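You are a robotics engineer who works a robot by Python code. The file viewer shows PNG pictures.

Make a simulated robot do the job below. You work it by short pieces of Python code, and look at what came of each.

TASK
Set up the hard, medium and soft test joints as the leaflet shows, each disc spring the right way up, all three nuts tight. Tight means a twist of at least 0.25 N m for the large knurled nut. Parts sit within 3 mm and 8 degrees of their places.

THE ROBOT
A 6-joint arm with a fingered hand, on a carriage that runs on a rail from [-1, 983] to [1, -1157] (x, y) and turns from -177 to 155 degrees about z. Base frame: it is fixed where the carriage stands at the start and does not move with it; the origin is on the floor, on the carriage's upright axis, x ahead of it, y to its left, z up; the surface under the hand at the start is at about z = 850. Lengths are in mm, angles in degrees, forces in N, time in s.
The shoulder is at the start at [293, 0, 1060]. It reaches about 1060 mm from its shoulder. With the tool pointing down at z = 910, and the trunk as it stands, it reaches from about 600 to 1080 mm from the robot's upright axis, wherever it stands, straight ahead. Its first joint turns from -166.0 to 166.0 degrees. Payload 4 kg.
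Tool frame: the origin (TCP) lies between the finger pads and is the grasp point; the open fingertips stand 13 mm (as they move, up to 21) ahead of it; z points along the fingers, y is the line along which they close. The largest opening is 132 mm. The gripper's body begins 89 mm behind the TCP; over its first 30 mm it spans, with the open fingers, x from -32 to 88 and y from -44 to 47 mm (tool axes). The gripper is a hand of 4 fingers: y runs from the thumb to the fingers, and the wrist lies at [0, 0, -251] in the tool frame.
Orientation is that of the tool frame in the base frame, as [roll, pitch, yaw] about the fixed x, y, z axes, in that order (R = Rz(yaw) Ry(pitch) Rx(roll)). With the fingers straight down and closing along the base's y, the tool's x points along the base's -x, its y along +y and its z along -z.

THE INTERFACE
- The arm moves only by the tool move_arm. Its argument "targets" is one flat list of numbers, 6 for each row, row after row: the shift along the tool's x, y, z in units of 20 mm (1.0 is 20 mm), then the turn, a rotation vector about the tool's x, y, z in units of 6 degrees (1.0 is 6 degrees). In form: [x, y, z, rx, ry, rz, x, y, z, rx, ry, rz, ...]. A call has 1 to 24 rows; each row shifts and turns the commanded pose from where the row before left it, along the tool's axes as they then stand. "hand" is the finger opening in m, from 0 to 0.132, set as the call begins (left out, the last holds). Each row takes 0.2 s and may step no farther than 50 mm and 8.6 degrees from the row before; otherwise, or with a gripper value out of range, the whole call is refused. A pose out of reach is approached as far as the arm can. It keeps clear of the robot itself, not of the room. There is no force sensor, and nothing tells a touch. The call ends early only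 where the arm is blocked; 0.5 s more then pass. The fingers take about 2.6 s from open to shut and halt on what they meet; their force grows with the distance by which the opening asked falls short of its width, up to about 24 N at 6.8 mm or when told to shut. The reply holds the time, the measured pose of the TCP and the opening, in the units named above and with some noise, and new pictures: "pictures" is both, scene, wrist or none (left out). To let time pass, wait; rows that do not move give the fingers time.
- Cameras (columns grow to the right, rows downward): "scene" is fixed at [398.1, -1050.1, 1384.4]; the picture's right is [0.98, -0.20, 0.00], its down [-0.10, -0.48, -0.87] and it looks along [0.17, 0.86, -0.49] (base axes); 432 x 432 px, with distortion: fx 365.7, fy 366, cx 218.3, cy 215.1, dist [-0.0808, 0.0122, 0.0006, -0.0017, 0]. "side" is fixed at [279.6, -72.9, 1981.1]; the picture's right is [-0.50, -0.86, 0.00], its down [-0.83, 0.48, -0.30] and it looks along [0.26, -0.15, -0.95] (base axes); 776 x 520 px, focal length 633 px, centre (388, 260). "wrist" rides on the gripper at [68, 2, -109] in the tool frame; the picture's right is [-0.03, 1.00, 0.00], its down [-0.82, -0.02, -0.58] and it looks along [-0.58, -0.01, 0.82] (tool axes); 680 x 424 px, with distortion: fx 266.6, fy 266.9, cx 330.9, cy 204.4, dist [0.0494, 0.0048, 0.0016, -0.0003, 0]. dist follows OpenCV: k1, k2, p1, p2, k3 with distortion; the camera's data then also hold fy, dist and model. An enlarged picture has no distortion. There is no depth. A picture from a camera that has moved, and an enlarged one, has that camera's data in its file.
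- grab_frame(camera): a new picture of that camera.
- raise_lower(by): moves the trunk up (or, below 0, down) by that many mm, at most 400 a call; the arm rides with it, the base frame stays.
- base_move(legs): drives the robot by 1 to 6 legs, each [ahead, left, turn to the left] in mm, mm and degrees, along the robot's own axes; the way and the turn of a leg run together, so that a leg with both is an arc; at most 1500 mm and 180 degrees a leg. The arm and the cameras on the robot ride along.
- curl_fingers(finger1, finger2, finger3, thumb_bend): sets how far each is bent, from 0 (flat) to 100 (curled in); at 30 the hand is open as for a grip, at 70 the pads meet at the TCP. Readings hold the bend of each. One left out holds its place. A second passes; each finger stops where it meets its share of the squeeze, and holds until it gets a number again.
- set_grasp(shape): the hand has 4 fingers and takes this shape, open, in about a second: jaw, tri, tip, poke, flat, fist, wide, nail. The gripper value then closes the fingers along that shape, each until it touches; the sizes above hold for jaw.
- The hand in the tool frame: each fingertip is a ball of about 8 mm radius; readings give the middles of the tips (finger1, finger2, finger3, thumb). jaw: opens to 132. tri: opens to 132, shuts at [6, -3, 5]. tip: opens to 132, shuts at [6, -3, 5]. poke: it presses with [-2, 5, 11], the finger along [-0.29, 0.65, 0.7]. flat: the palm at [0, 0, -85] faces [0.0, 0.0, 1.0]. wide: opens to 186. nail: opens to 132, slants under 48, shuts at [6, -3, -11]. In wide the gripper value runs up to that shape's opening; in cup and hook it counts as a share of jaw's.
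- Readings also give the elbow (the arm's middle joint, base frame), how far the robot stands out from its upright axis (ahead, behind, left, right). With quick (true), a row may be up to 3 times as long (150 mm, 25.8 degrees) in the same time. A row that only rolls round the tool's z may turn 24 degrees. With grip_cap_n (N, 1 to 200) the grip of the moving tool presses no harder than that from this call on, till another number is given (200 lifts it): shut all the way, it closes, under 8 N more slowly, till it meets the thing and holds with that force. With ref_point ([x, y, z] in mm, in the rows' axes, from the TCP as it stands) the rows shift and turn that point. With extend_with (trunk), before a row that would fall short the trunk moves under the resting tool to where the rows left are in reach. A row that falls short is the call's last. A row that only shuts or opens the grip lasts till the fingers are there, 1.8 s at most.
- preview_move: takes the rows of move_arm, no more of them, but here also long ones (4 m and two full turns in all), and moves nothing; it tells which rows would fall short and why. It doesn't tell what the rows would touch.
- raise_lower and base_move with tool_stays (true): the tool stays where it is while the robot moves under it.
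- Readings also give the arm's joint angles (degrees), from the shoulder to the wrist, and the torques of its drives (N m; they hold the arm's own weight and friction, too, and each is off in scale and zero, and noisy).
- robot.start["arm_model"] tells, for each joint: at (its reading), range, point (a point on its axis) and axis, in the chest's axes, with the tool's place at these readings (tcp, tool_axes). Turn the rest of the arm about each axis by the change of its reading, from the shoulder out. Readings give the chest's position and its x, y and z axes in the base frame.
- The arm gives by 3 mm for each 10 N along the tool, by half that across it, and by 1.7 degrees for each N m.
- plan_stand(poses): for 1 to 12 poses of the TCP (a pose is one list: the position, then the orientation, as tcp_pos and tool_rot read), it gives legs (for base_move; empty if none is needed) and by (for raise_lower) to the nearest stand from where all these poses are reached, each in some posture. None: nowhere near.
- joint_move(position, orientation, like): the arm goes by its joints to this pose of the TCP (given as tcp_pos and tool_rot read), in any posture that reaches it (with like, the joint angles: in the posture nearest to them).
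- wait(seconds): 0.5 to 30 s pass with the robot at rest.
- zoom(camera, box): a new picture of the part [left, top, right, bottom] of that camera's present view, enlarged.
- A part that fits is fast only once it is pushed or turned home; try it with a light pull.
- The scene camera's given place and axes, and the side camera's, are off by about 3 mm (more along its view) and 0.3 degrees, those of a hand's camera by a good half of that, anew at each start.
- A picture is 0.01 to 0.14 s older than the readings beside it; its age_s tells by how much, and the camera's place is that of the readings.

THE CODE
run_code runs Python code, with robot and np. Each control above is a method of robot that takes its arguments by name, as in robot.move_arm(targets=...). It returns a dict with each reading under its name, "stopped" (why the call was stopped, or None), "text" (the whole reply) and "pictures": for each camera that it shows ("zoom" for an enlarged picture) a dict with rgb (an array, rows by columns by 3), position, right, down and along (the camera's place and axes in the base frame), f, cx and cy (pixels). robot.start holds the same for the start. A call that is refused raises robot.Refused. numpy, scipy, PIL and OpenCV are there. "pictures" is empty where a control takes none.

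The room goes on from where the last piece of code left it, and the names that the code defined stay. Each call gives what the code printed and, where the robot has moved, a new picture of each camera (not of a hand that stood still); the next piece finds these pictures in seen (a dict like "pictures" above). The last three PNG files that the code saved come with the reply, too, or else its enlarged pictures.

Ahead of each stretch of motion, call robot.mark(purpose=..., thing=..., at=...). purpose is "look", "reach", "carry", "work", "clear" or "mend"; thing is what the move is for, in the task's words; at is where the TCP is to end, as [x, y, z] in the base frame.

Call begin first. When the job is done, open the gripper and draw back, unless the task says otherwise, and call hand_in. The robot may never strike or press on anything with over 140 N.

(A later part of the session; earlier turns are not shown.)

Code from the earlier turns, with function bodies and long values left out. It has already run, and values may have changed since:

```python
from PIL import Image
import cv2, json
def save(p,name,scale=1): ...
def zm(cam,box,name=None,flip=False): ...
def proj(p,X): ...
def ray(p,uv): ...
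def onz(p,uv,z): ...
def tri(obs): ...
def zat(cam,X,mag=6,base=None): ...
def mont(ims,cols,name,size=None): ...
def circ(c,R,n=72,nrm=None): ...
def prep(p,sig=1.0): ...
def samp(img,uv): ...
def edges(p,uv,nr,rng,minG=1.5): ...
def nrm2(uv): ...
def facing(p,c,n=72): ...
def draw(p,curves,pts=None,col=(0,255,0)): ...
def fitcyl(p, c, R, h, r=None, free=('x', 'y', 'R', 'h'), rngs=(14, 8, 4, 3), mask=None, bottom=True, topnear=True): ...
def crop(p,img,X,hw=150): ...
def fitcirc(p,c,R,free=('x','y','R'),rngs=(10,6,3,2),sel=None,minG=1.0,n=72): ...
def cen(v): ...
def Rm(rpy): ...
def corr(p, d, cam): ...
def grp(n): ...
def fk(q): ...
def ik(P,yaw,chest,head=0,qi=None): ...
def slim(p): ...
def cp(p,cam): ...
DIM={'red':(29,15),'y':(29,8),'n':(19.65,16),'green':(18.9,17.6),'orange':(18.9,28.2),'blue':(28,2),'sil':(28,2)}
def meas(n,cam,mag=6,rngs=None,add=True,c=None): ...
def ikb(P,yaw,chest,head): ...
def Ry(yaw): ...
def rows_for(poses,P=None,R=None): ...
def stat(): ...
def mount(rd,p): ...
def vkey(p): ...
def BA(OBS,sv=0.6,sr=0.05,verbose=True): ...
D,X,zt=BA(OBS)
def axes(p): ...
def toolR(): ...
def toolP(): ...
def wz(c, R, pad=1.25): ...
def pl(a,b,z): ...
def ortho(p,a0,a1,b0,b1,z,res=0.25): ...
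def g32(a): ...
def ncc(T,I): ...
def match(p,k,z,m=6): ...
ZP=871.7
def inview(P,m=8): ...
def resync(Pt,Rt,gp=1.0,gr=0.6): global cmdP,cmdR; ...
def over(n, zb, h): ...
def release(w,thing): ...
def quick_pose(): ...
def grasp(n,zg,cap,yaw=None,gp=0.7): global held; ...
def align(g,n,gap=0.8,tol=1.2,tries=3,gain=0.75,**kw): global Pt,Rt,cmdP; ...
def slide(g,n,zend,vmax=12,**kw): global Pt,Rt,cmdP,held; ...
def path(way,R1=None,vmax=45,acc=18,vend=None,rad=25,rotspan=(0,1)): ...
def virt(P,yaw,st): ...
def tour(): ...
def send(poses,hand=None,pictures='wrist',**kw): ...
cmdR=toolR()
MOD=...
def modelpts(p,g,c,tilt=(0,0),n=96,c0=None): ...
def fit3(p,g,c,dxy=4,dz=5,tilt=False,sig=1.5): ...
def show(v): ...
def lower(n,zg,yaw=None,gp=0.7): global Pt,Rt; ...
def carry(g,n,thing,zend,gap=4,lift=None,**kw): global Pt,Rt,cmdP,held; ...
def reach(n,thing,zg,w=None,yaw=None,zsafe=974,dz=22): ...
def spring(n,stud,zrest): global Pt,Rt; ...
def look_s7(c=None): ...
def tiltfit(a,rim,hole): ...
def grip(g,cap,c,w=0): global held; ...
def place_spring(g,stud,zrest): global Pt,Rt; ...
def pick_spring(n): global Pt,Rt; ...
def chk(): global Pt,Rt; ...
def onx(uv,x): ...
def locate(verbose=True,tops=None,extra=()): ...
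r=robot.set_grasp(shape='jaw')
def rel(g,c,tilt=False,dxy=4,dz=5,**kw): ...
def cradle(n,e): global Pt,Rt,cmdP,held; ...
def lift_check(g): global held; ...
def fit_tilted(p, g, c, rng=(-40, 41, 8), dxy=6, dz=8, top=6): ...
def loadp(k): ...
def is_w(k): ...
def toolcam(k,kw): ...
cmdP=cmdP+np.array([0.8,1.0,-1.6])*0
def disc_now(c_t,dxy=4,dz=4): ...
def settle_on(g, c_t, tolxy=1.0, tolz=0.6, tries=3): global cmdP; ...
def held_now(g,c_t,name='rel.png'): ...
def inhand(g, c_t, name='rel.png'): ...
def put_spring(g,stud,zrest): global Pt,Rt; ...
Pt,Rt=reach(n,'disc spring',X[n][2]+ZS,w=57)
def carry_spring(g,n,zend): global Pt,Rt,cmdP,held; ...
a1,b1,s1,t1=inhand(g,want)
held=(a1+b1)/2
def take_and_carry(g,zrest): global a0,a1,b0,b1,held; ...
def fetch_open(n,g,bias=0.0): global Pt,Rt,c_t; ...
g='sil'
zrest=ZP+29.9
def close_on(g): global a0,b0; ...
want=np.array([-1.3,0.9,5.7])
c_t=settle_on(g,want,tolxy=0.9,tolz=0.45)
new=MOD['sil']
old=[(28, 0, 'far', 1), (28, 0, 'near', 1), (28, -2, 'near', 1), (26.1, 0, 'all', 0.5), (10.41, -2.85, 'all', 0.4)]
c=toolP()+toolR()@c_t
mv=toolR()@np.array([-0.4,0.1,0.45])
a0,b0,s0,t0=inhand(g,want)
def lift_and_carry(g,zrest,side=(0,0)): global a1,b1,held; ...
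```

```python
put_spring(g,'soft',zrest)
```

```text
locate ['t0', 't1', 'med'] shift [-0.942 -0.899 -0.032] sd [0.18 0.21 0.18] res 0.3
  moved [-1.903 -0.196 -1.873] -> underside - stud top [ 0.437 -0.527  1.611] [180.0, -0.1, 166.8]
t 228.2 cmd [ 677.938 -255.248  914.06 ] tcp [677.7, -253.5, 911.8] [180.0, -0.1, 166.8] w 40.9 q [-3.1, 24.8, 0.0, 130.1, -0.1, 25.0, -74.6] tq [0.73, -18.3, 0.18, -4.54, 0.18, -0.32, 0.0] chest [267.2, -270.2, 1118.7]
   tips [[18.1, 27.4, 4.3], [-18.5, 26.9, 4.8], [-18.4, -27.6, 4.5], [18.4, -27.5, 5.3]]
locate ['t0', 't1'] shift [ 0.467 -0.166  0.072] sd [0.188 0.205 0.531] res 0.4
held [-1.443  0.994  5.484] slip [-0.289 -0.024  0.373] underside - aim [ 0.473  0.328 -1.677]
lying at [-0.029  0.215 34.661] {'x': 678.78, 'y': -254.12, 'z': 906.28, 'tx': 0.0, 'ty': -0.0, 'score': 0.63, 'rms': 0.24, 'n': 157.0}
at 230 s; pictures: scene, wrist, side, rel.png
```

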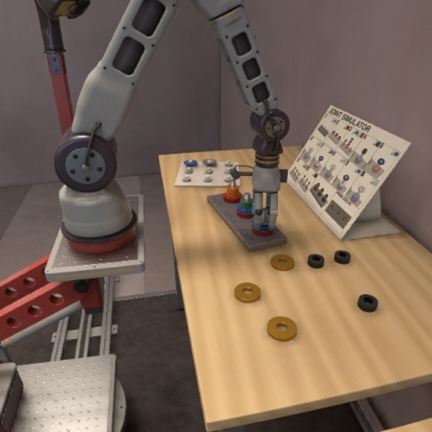

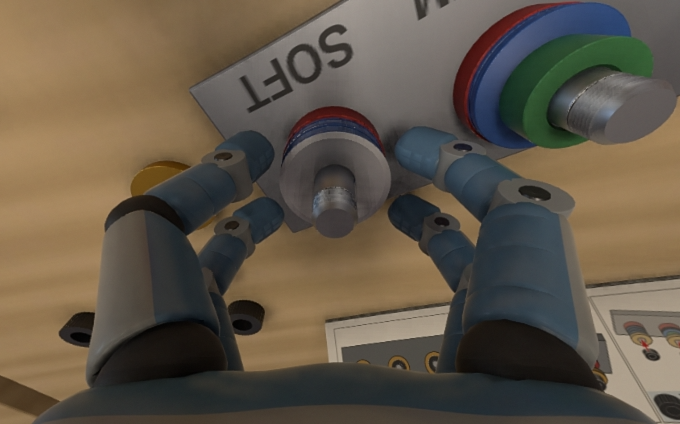

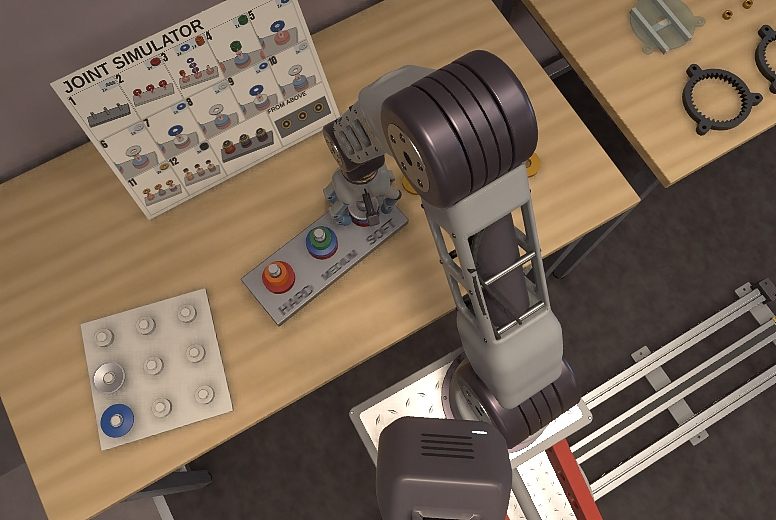

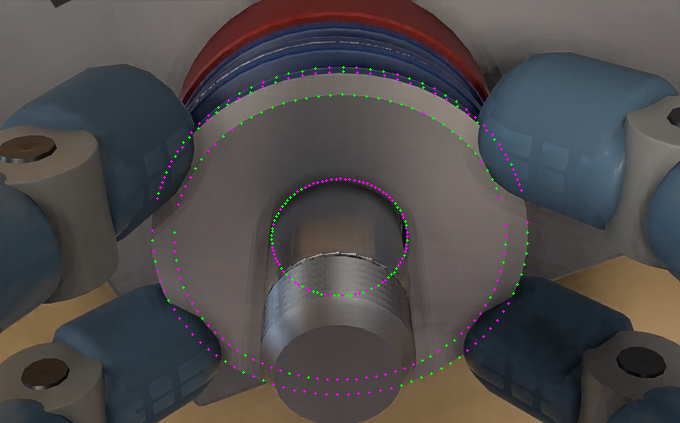

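```python
for nm,gg in (('s0','blue'),('s1','sil')):
    ps=cp(zat('side',X[nm],6),'side'); v=fit3(ps,gg,X[nm],5,0); c1=onz(ps,proj(ps,cen(v))[0],X[nm][2]); print(nm,'side',c1-X[nm],round(v['score'],2)); Image.fromarray(v['img']).save(nm+'.png')
for nm,gg in (('y1','y'),('y2','y'),('y3','y')):
    ps=cp(zat('side',X[nm],6),'side'); v=fit3(ps,gg,X[nm],5,0); c1=onz(ps,proj(ps,cen(v))[0],X[nm][2]); print(nm,'side',c1-X[nm],round(v['score'],2))
```

```text
s0 side [-0.486 -1.353  0.   ] 0.88
s1 side [-0.464 -1.59   0.   ] 0.71
y1 side [1.7   4.901 0.   ] 0.39
y2 side [-5.85 -1.09  0.  ] 0.11
y3 side [-0.116 -0.269  0.   ] 0.41
at 230 s; pictures: s0.png, s1.png
```

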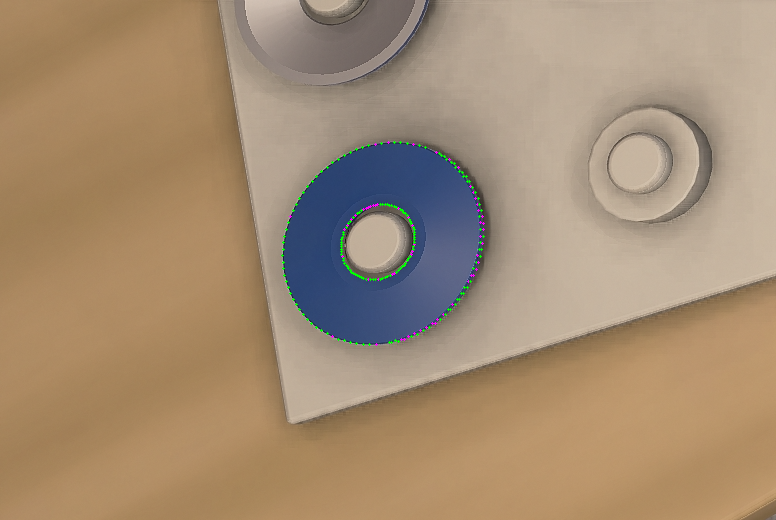

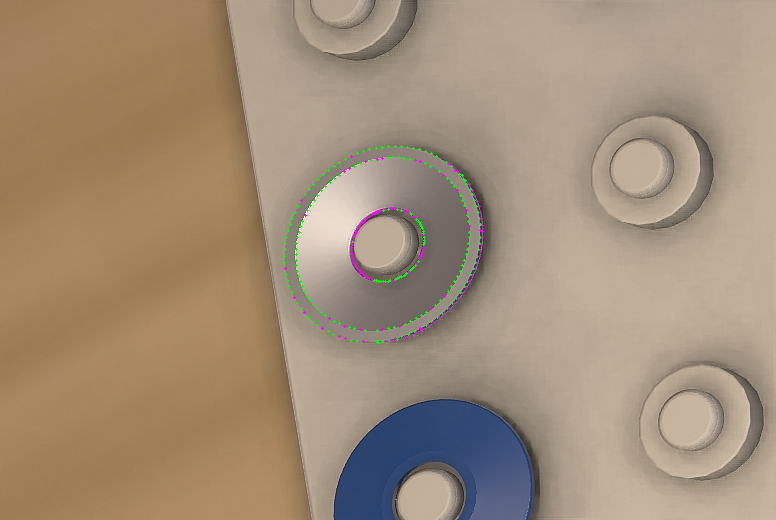

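```python
X['s0']=X['s0']+[-0.49,-1.35,0]; X['s1']=X['s1']+[-0.46,-1.59,0]
want=np.array([-1.2,0.9,5.8]); ZS=5.8
def fetch_open(n,g,bias=0.0):
    global Pt,Rt,c_t
    Pt,Rt=reach(n,'disc spring',X[n][2]+ZS,w=57)
    e=lower(n,X[n][2]+ZS+bias)
    c_t=settle_on(g,want,tolxy=1.0,tolz=0.5,tries=2)
    return c_t
n='s0'; g='blue'
c_t=fetch_open(n,g,0.1)
```

```text
t 233.8 cmd [557.169 294.614 897.762] tcp [555.7, 295.1, 896.1] [-180.0, 0.2, 167.4] w 57.1 q [-64.1, 46.6, 0.0, 87.5, -0.3, 45.8, -14.0] tq [0.54, -28.67, -0.15, -7.4, 0.08, -0.24, -0.04] chest [267.2, -270.1, 1118.7]
   tips [[17.1, 35.9, 5.2], [-18.0, 36.7, 4.8], [-18.4, -35.8, 4.4], [19.3, -36.7, 4.8]]
by part [-1.635 -0.31   0.326] by readings [-1.635  0.938 -0.707] {'x': 558.28, 'y': 296.94, 'z': 869.88, 'tx': 0.0, 'ty': 0.0, 'score': 0.85, 'rms': 0.11, 'n': 186.0}
at grip: part in tool axes [-2.896  1.306  5.936] tcp-aim [-1.864 -0.009  0.022] {'x': 557.97, 'y': 296.18, 'z': 869.88, 'tx': -0.0, 'ty': 0.0, 'score': 0.85, 'rms': 0.11, 'n': 154.0}
  part in hand [-2.917  1.3    5.958] 0.84
  part in hand [-0.837  1.196  5.967] 0.85
at 236 s; pictures: scene, wrist, side, rel.png
```

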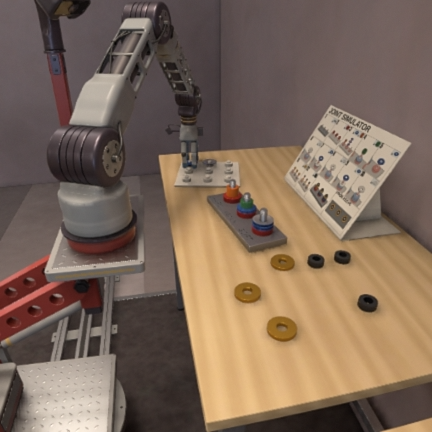

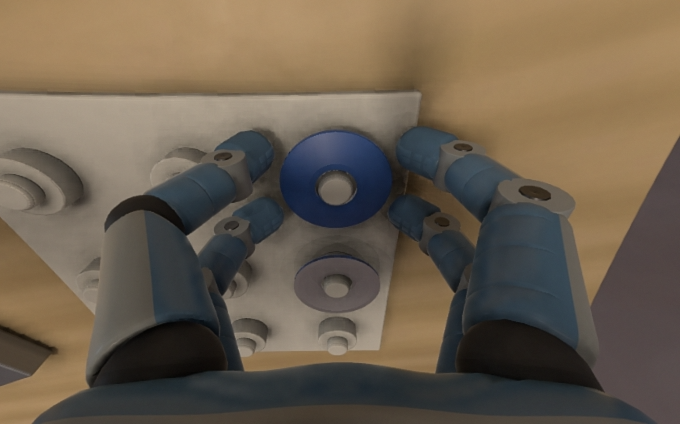

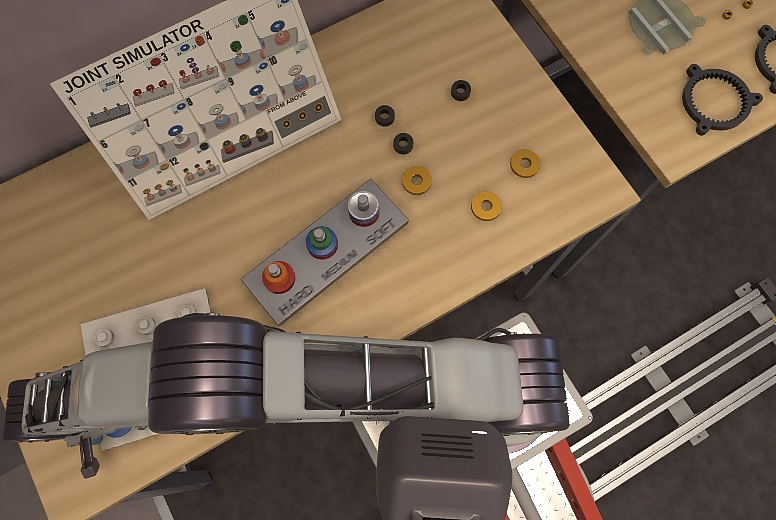

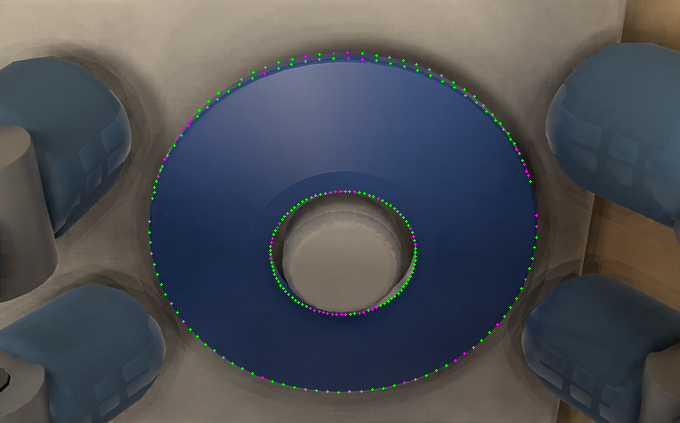

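```python
zrest=ZP+34.7
close_on(g)
err=lift_and_carry(g,zrest)
```

```text
t 236.8 cmd [558.492 294.624 875.741] tcp [556.4, 295.3, 876.3] [179.9, 0.2, 167.4] w 42.4 q [-63.9, 48.6, 0.0, 87.5, -0.3, 43.8, -14.1] tq [0.56, -28.56, -0.38, -6.8, 0.05, -0.27, 0.0] chest [267.2, -270.2, 1118.7]
   tips [[17.9, 28.8, 3.7], [-17.4, 26.4, 5.6], [-18.1, -27.9, 4.9], [19.1, -28.8, 5.5]]
  in hand: at fixed depth [-0.915  0.83   5.8  ] free [-1.666  0.817  6.72 ] tilt -0.0 0.1 score 0.76 w 42.4
  in hand: at fixed depth [-0.952  0.893  5.8  ] free [-1.733  0.853  6.757] tilt 0.1 0.2 score 0.76 w 42.2
  in hand: at fixed depth [-0.989  0.9    5.8  ] free [-1.485  0.797  6.339] tilt 0.1 -0.5 score 0.78 w 42.2
t 243.3 cmd [ 677.895 -255.064  948.039] tcp [677.0, -255.0, 947.0] [-179.7, 0.1, 166.9] w 41.8 q [-3.1, 20.3, 0.0, 129.3, -0.4, 30.4, -74.4] tq [-0.28, -17.98, -0.12, -5.53, 0.0, -0.11, 0.03] chest [267.2, -270.2, 1118.7]
   tips [[17.6, 27.5, 4.4], [-17.8, 27.7, 5.1], [-18.1, -27.3, 5.5], [19.4, -27.5, 4.4]]
  in hand: at fixed depth [-1.402  1.305  6.069] free [-1.179  1.306  5.711] tilt -0.4 0.2 score 0.77 w 41.8
locate ['t0', 't1', 'med'] shift [-0.941  0.575 -0.634] sd [0.179 0.2   0.18 ] res 0.3
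off cmd [ 0.078 -0.614  0.013] underside - stud top [ 0.252 -0.209  3.192]
at 243 s; pictures: scene, wrist, side, rel.png
```

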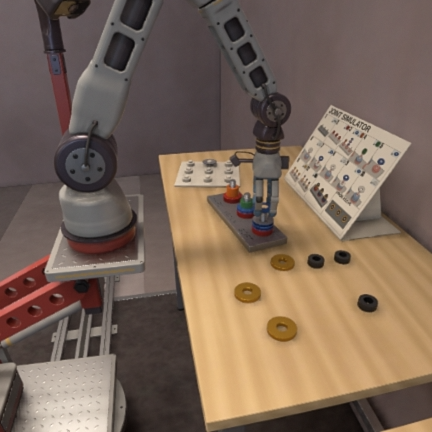

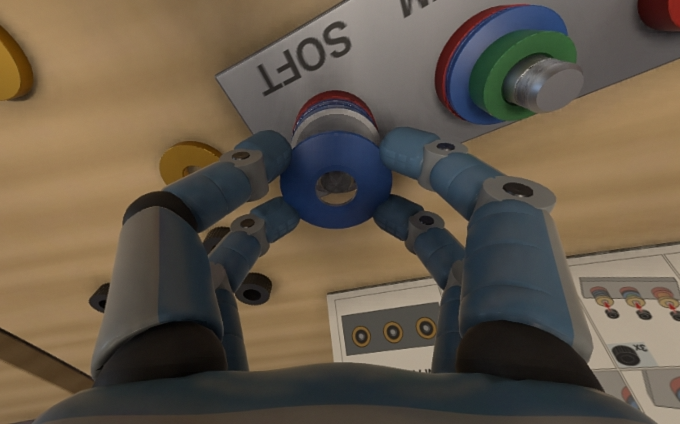

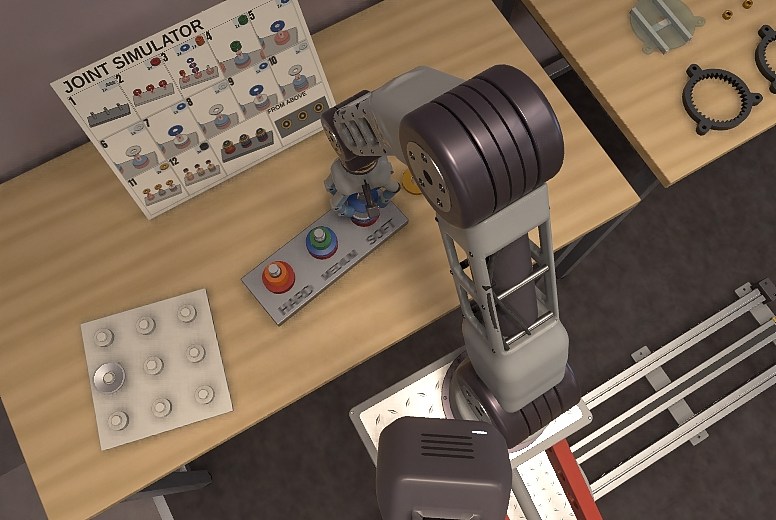

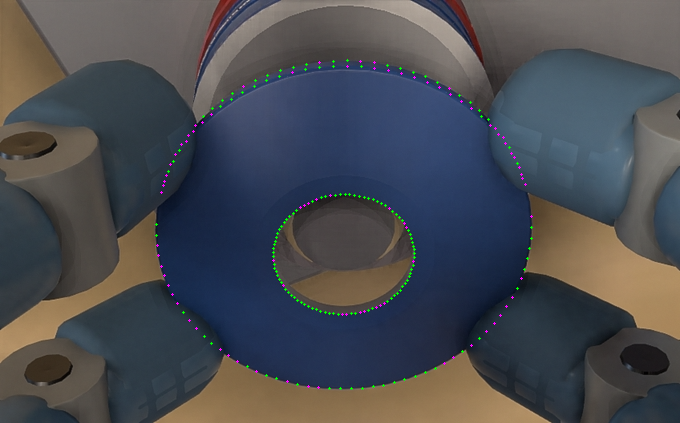

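```python
put_spring(g,'soft',zrest)
```

```text
t 245.4 cmd [ 677.74  -255.497  918.29 ] tcp [677.2, -255.3, 916.8] [-179.8, 0.2, 166.9] w 41.7 q [-3.1, 24.0, 0.0, 130.3, -0.4, 25.6, -74.4] tq [0.65, -17.41, -0.25, -2.2, 0.01, 0.64, -0.04] chest [267.2, -270.1, 1118.6]
   tips [[17.6, 27.5, 4.4], [-17.8, 27.7, 5.1], [-18.1, -27.3, 5.5], [19.2, -27.1, 4.8]]
locate ['t0', 't1'] shift [ 0.298 -0.737  0.501] sd [0.19  0.208 0.567] res 0.2
held [-1.473  1.53   5.529] slip [-0.182  0.225 -0.361] underside - aim [-0.257 -0.265 -0.322]
lying at [ 0.771 -0.397 36.145] {'x': 679.76, 'y': -254.16, 'z': 907.34, 'tx': -0.0, 'ty': -0.0, 'score': 0.66, 'rms': 0.16, 'n': 127.0}
at 247 s; pictures: scene, wrist, side, rel.png
```

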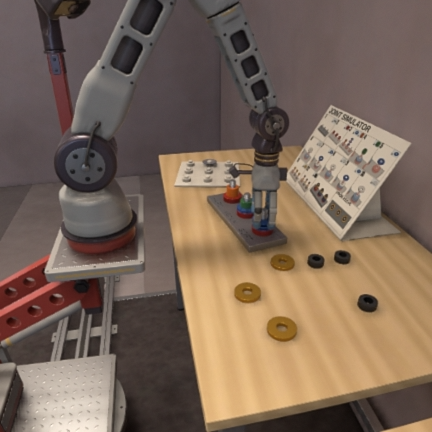

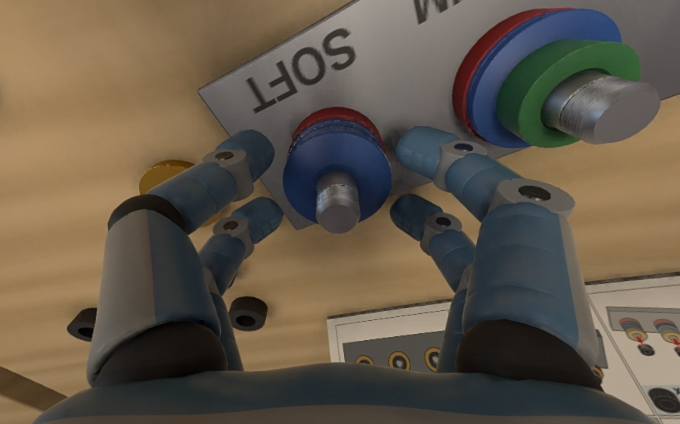

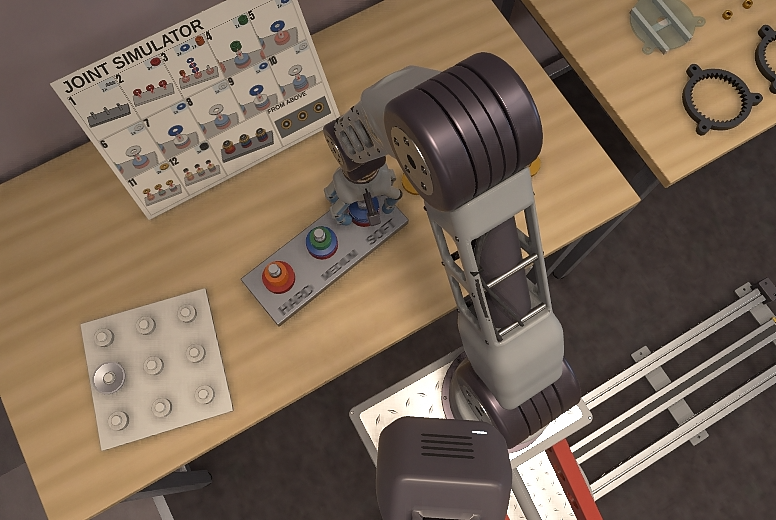

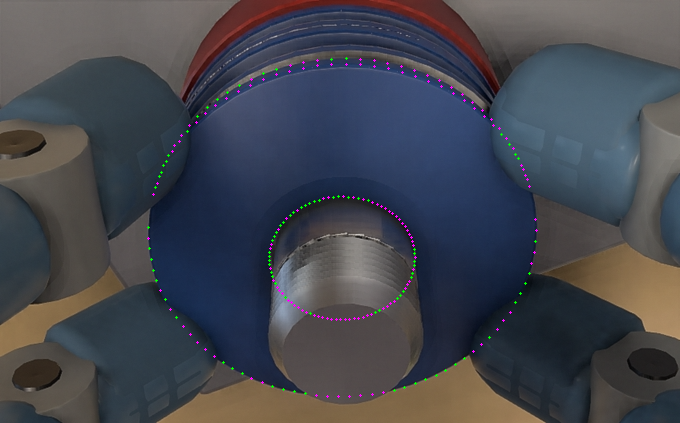

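```python
n='s1'; g='sil'; want=np.array([-1.3,0.9,5.7]); ZS=5.7
c_t=fetch_open(n,g,0.1)
```

```text
t 250.8 cmd [630.132 277.724 901.9  ] tcp [630.0, 278.5, 903.0] [-179.7, 0.1, 166.9] w 56.8 q [-57.6, 49.0, 0.0, 81.6, -0.2, 49.6, -20.1] tq [0.88, -29.56, 0.03, -6.99, 0.14, -0.23, -0.01] chest [267.2, -270.2, 1118.6]
   tips [[17.8, 36.9, 4.7], [-18.1, 37.0, 6.3], [-17.3, -36.5, 5.3], [18.9, -36.7, 5.1]]
by part [-0.018  0.168  0.432] by readings [-0.145  0.381  0.795] {'x': 631.27, 'y': 278.17, 'z': 874.26, 'tx': -0.0, 'ty': -0.0, 'score': 0.71, 'rms': 0.26, 'n': 159.0}
at grip: part in tool axes [-2.305  3.275  6.141] tcp-aim [-1.723 -2.008  0.348] {'x': 630.68, 'y': 278.15, 'z': 874.78, 'tx': -0.0, 'ty': 0.0, 'score': 0.66, 'rms': 0.16, 'n': 168.0}
  part in hand [-2.299  3.279  6.119] 0.68
  part in hand [-0.842  0.564  4.906] 0.7
  part in hand [-1.02   0.679  5.98 ] 0.7
at 253 s; pictures: scene, wrist, side, rel.png
```

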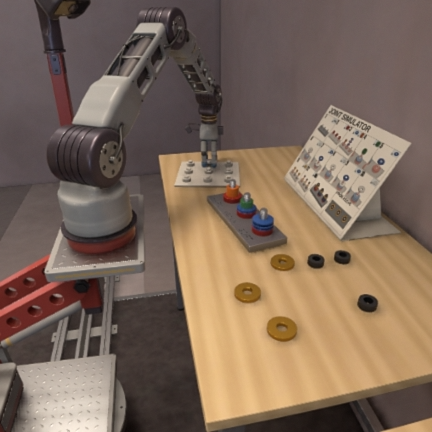

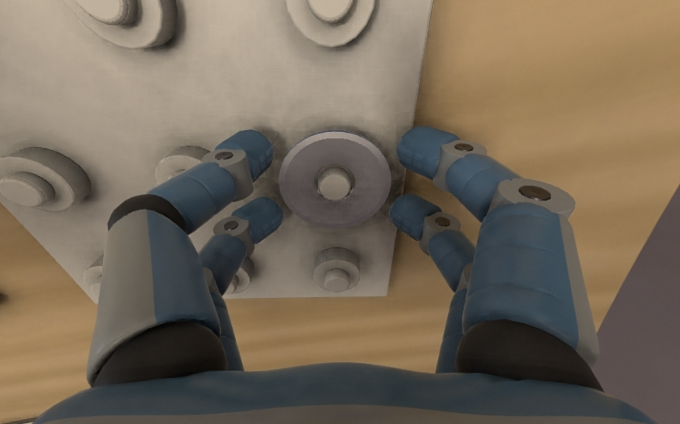

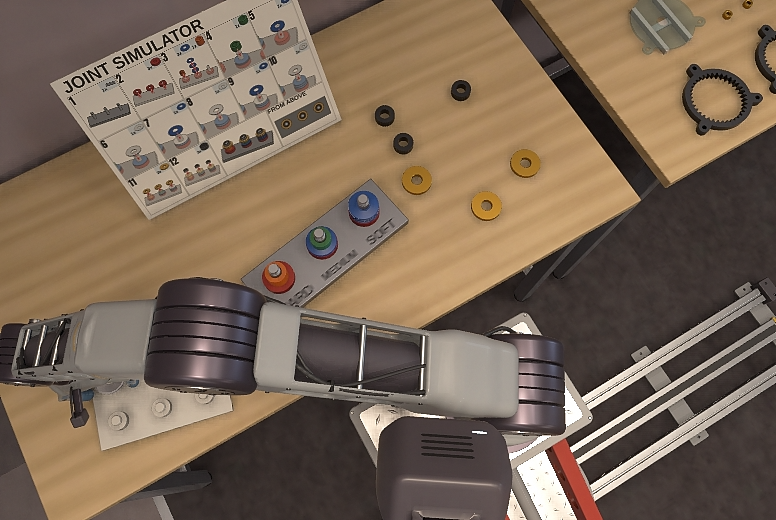

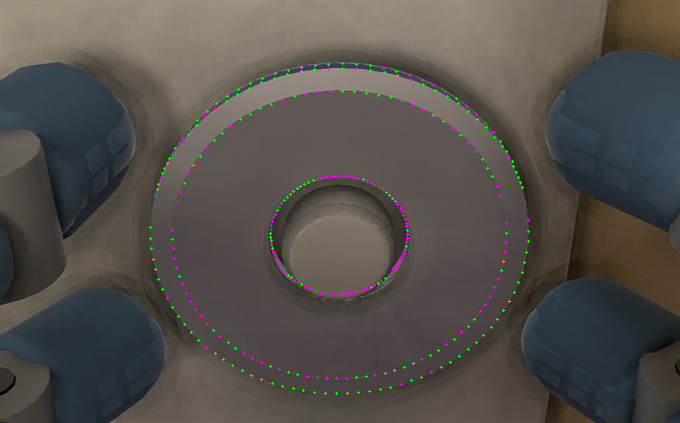

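```python
zrest=ZP+39.4
close_on(g)
err=lift_and_carry(g,zrest)
```

```text
t 254.5 cmd [630.877 279.124 880.295] tcp [629.7, 278.6, 879.5] [-179.7, 0.1, 166.9] w 41.0 q [-57.6, 50.9, 0.0, 81.8, -0.2, 47.5, -20.1] tq [0.75, -29.89, -0.18, -7.18, 0.04, -0.16, -0.02] chest [267.2, -270.2, 1118.7]
   tips [[18.7, 30.0, 5.1], [-18.1, 27.0, 4.6], [-18.7, -26.0, 4.1], [19.2, -26.8, 4.7]]
  in hand: at fixed depth [0.199 1.636 5.7  ] free [0.415 1.636 4.192] tilt 0.3 -0.9 score 0.58 w 41.0
Traceback (most recent call last):
  File "code124", line 2, in <module>
    close_on(g)
    ~~~~~~~~^^^
  File "code109", line 19, in close_on
    assert s0>smin and t0<2.5 and 39.3<r['gripper_width']<42.8 and np.linalg.norm((a0-want)[:2])<1.6, 'grip'
           ^^^^^^^^^^^^^^^^^^^^^^^^^^^^^^^^^^^^^^^^^^^^^^^^^^^^^^^^^^^^^^^^^^^^^^^^^^^^^^^^^^^^^^^^^
AssertionError: grip
at 255 s; pictures: scene, wrist, side, rel.png
```

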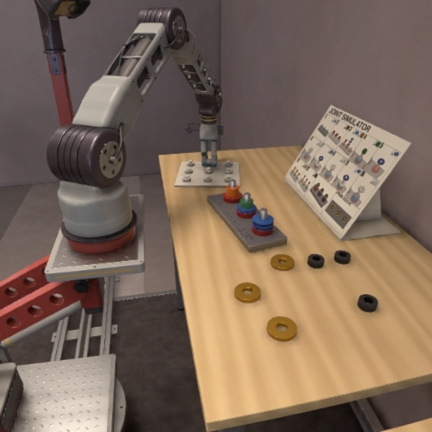

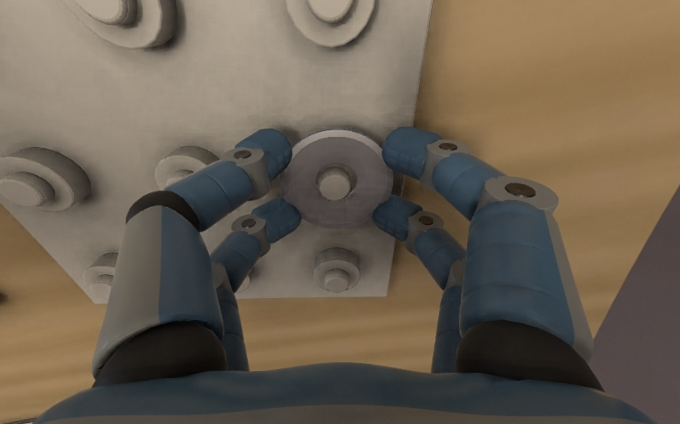

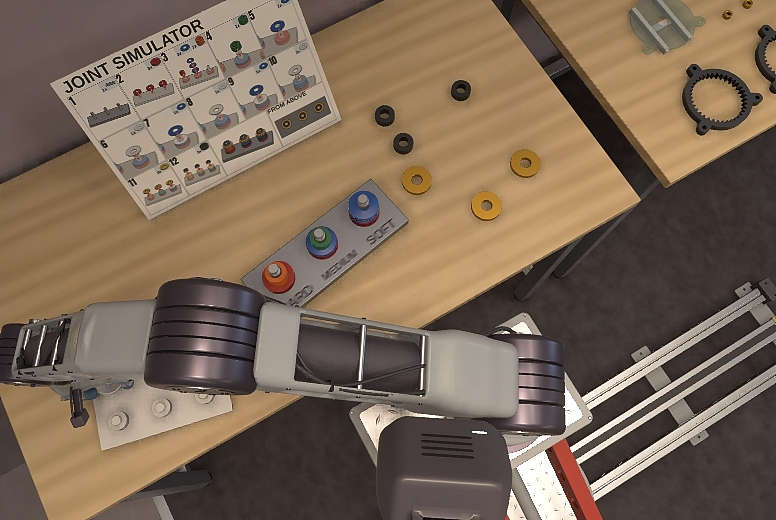

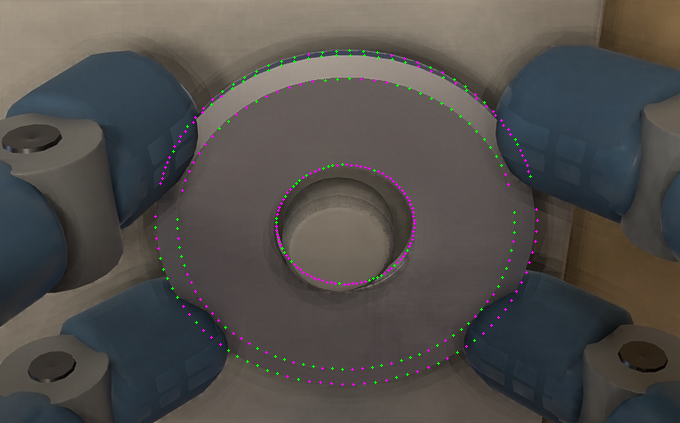

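```python
o=robot.grab_frame(camera='wrist'); curw=o['pictures']['wrist']
c=toolP()+toolR()@np.array([0,1.6,5.5]); p=wz(c,28,1.25)
x,s,im=fit_tilted(p,g,c,rng=(-12,12,4),dxy=3,dz=3); print('fit',x,s,'tool',toolR().T@(x[:3]-toolP()))
Image.fromarray(cv2.resize(im,None,fx=1.6,fy=1.6)).save('rel.png')
for nm,m in (('new',new),('outer',[(28,0,'all',1)]),('outer+inner',[(28,0,'all',1),(24.8,0,'near',1)])):
    MOD['sil']=m
    for tl in (False,True):
        v=fit3(p,g,x[:3],1,1,tilt=tl); print(nm,toolR().T@(cen(v)-toolP()),round(v['tx'],1),round(v['ty'],1),round(v['score'],2),round(v['rms'],2))
MOD['sil']=new
a=np.asarray(p['rgb']).astype(float); a=np.clip((a-40)*2.6,0,255).astype(np.uint8); Image.fromarray(cv2.resize(a,None,fx=1.6,fy=1.6,interpolation=cv2.INTER_CUBIC)).save('z.png')
ps=zat('scene',X[n],6); save(ps,'s.png',2)
```

```text
fit [631.125 280.058 872.723  -1.035  -1.783] 0.6287349870265347 tool [-0.716  1.374  6.105]
new [0.356 1.379 4.253] -0.0 -0.0 0.55 0.2
new [0.021 1.465 4.901] -0.1 -0.7 0.55 0.25
outer [0.266 1.478 4.424] -0.0 -0.0 0.55 0.25
outer [-0.036  1.499  5.01 ] -0.1 -0.8 0.55 0.14
outer+inner [0.191 1.493 4.746] -0.0 -0.0 0.56 0.35
outer+inner [-0.071  1.52   5.116] -0.2 -0.9 0.56 0.22
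at 255 s; pictures: rel.png, z.png, s.png
```

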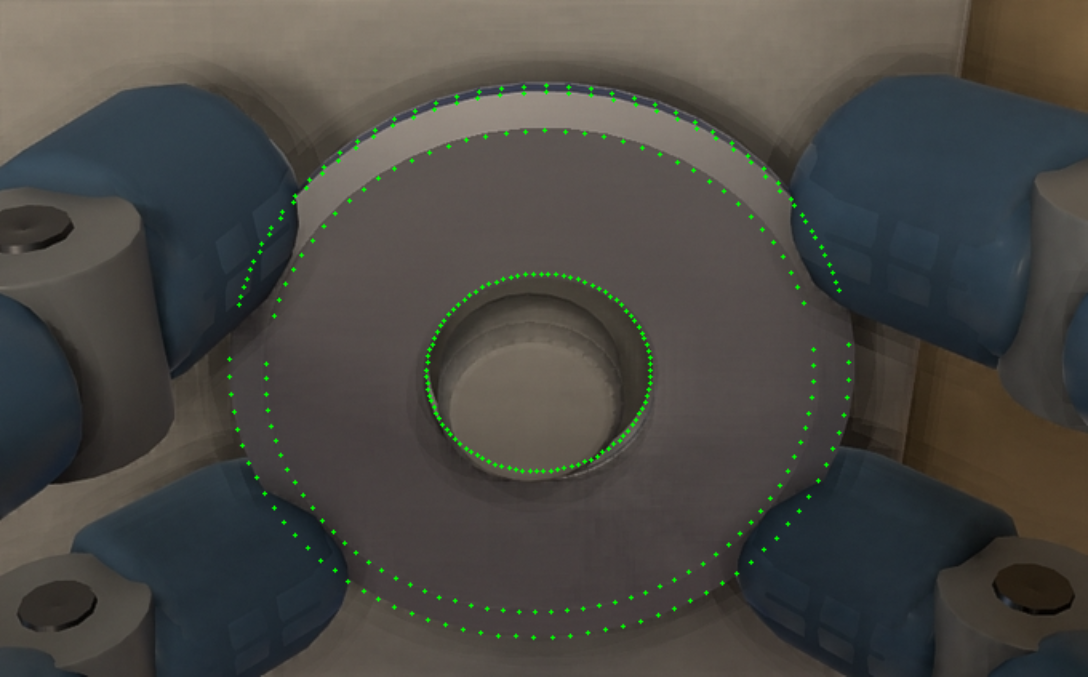

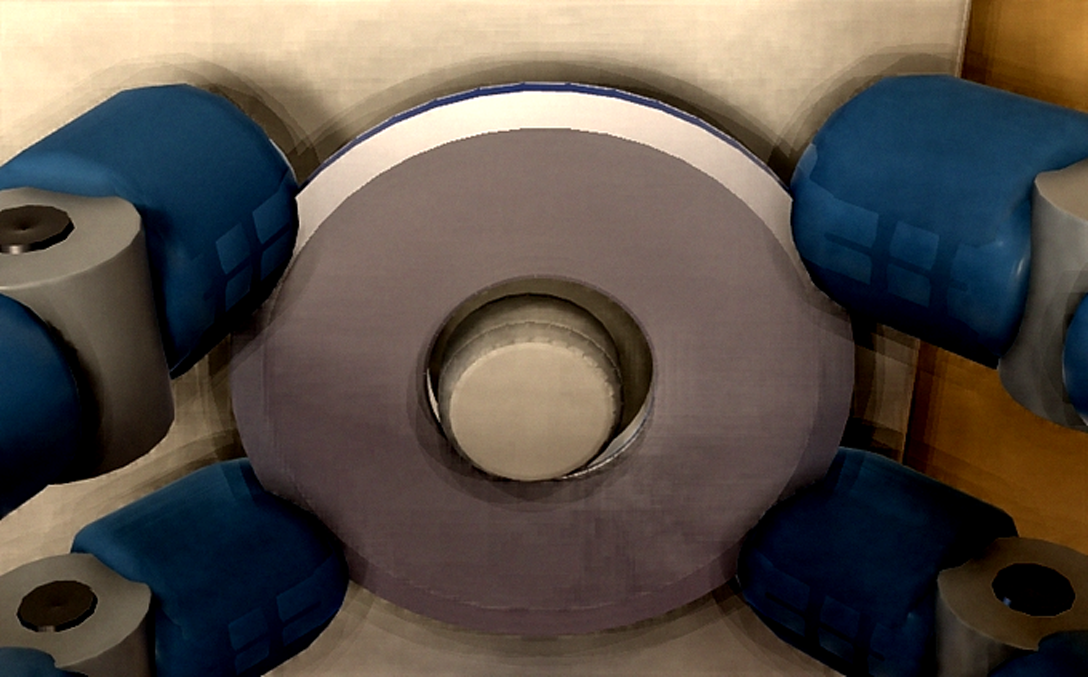

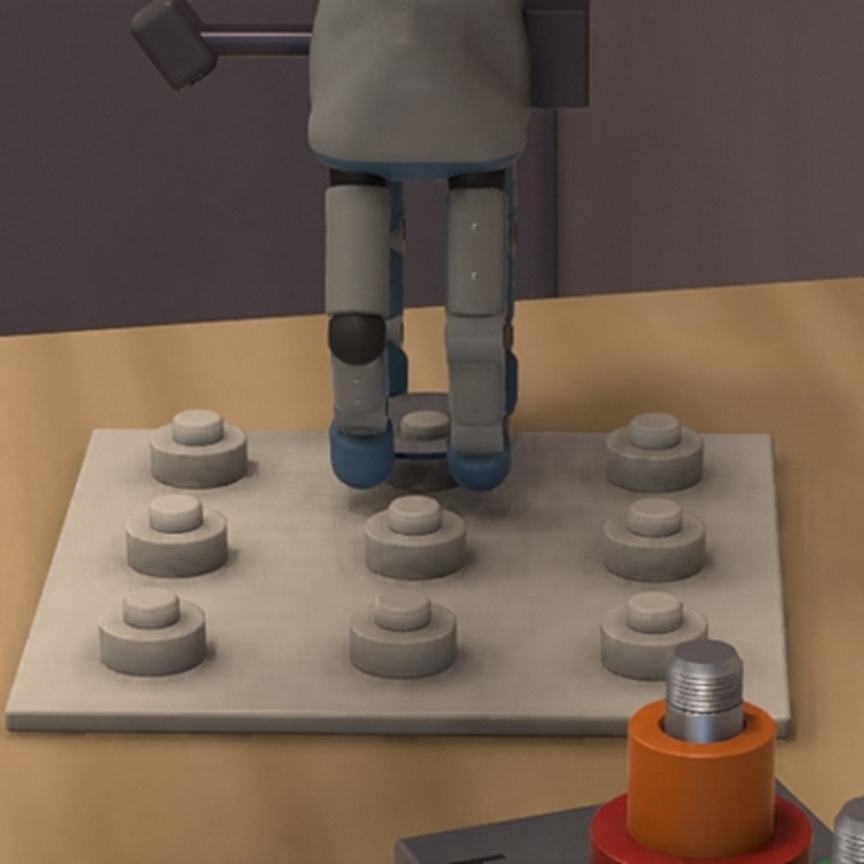

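```python
held=np.array([-0.2,1.5,5.3])
robot.mark(purpose='carry',thing='disc spring',at=list(over('soft',zrest,DIM[g][1])))
sh=cmdR@np.r_[-0.7,-0.7,0]
send([(cmdP+sh+[0,0,z],cmdR) for z in (1.0,3.5,7,10)]); stat()
a1,b1,s1,t1=inhand(g,want)
c=toolP()+toolR()@b1; p=wz(c,28,1.25)
x,s,im=fit_tilted(p,g,c,rng=(-15,15,4),dxy=3,dz=4); print('fit',x,s,'tool',toolR().T@(x[:3]-toolP()))
Image.fromarray(cv2.resize(im,None,fx=1.6,fy=1.6)).save('rel.png')
```

```text
t 255.7 cmd [631.402 278.284 890.295] tcp [629.6, 277.6, 888.9] [-179.8, 0.1, 166.9] w 41.0 q [-57.6, 49.9, 0.0, 81.9, -0.2, 48.2, -20.1] tq [0.56, -29.8, 0.04, -6.89, 0.04, -0.09, 0.03] chest [267.1, -270.2, 1118.7]
   tips [[18.7, 30.0, 5.1], [-18.1, 27.0, 4.6], [-18.7, -26.0, 4.1], [19.2, -26.8, 4.7]]
  in hand: at fixed depth [0.151 1.613 5.7  ] free [0.273 1.677 4.433] tilt 0.1 -0.4 score 0.59 w 41.0
fit [631.695 278.416 883.813  -0.937  -1.796] 0.6402703392512236 tool [-0.664  1.636  6.574]
at 256 s; pictures: scene, wrist, side, rel.png
```

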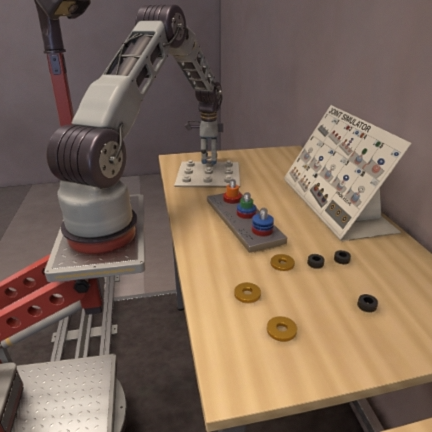

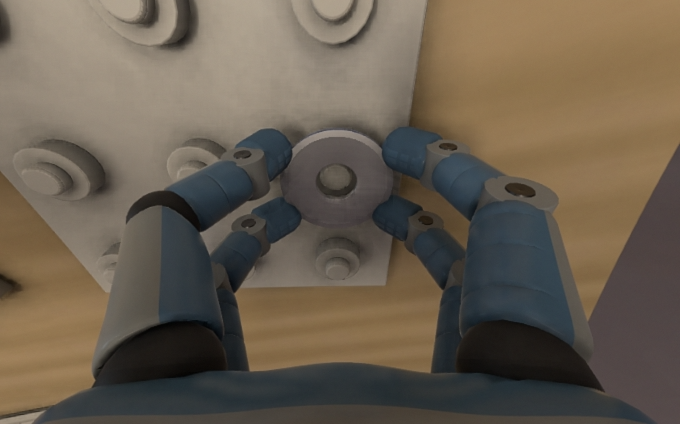

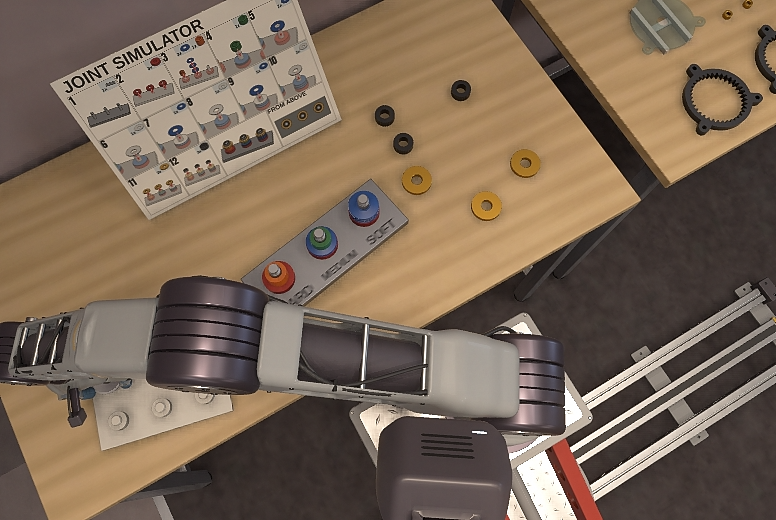

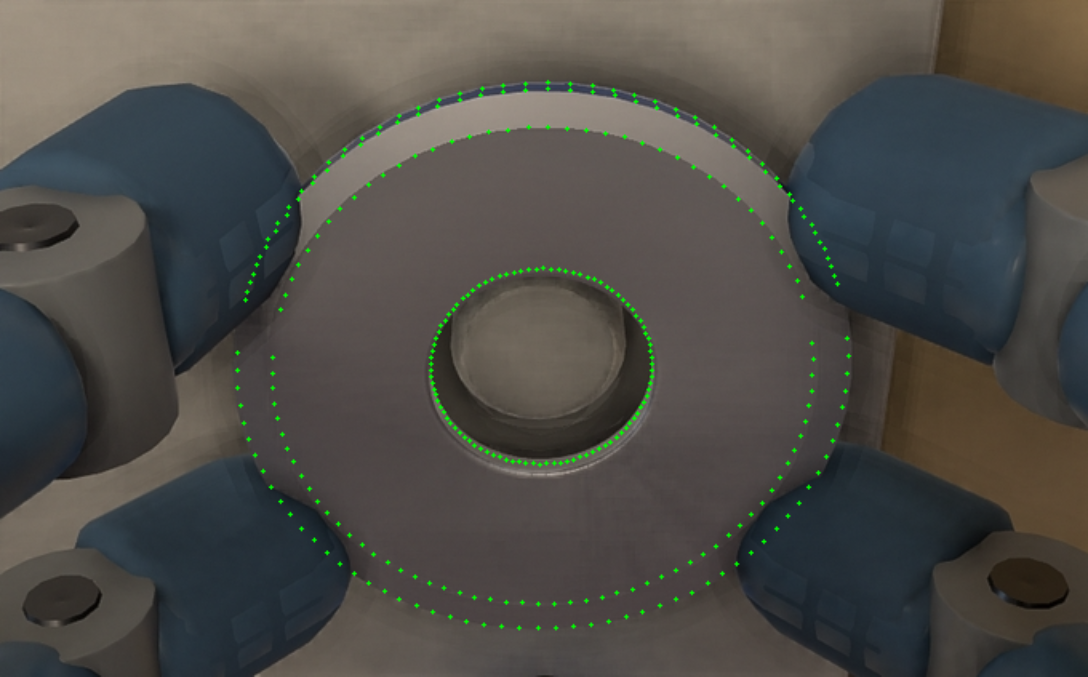

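```python
held=np.array([0.1,1.6,5.4])
resync(quick_pose()[0]+[0,0,0.4],toolR(),0.7,0.3)
err=carry_spring(g,'soft',zrest)
```

```text
t 260.6 cmd [ 679.029 -256.097  950.22 ] tcp [679.4, -256.1, 948.8] [-180.0, -0.1, 167.4] w 39.9 q [-3.0, 20.3, 0.0, 128.7, -0.2, 31.0, -75.1] tq [0.5, -18.01, -0.33, -5.47, -0.05, -0.18, 0.06] chest [267.2, -270.2, 1118.7]
   tips [[18.7, 30.0, 5.1], [-18.1, 27.0, 4.6], [-18.3, -25.8, 4.6], [19.2, -26.8, 4.7]]
  in hand: at fixed depth [-0.192  1.684  5.4  ] free [-0.044  1.675  5.168] tilt -0.1 -0.1 score 0.64 w 39.9
locate ['t0', 't1', 'med'] shift [-0.459 -0.443  0.126] sd [0.216 0.219 0.192] res 0.7
off cmd [ 1.403  0.149 -0.061] underside - stud top [1.627 0.174 3.054]
at 261 s; pictures: scene, wrist, side, rel.png
```

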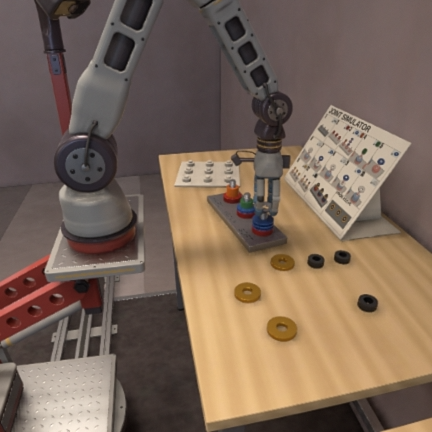

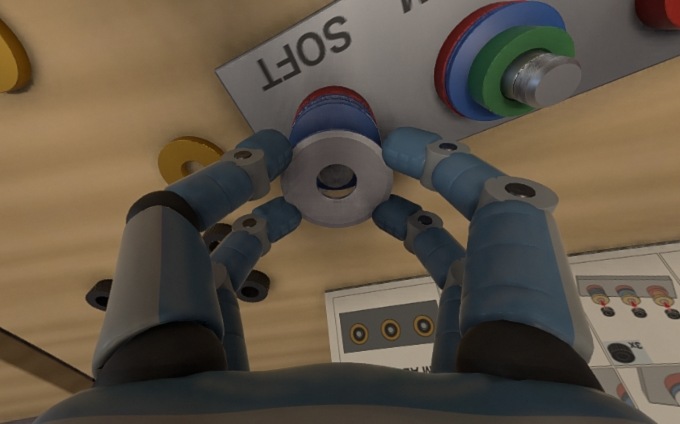

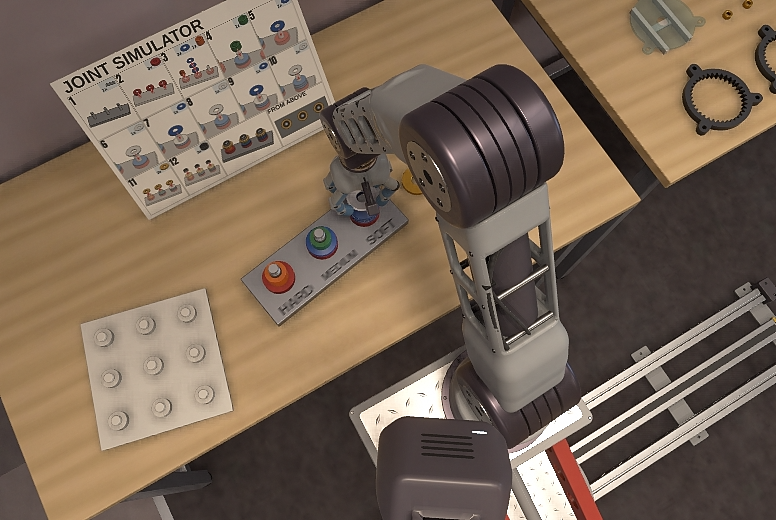

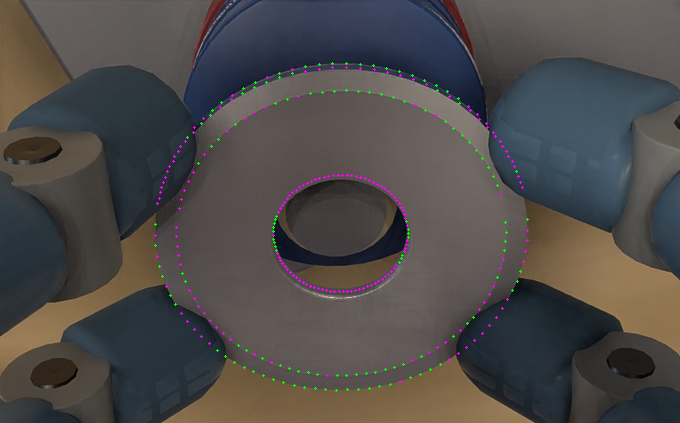

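```python
put_spring(g,'soft',zrest)
ps=zat('scene',X['soft']-[0,0,30],6); save(ps,'s.png',2)
```

```text
locate ['t0', 't1'] shift [-0.93  -0.842 -0.535] sd [0.212 0.232 0.59 ] res 0.2
  moved [-1.302 -0.139 -1.643] -> underside - stud top [ 0.087 -0.466  1.73 ] [-180.0, -0.1, 167.4]
t 263.0 cmd [ 678.799 -256.125  923.734] tcp [678.1, -256.3, 923.0] [-180.0, -0.1, 167.4] w 40.2 q [-3.0, 23.5, 0.0, 129.8, -0.2, 26.8, -75.1] tq [0.2, -17.66, -0.34, -5.19, -0.01, -0.21, 0.02] chest [267.2, -270.2, 1118.7]
   tips [[18.7, 30.0, 5.1], [-18.1, 27.0, 4.6], [-18.3, -25.8, 4.6], [18.6, -27.1, 5.0]]
locate ['t0', 't1', 'med'] shift [0.351 0.059 0.901] sd [0.161 0.188 0.164] res 0.4
held [0.089 1.631 5.017] slip [ 0.207 -0.048 -0.267] underside - aim [-0.483  0.009  0.087]
lying at [-0.555  0.191 44.172] {'x': 678.4, 'y': -254.38, 'z': 914.98, 'tx': 0.0, 'ty': -0.0, 'score': 0.67, 'rms': 0.18, 'n': 193.0}
at 264 s; pictures: scene, wrist, side, rel.png, s.png
```

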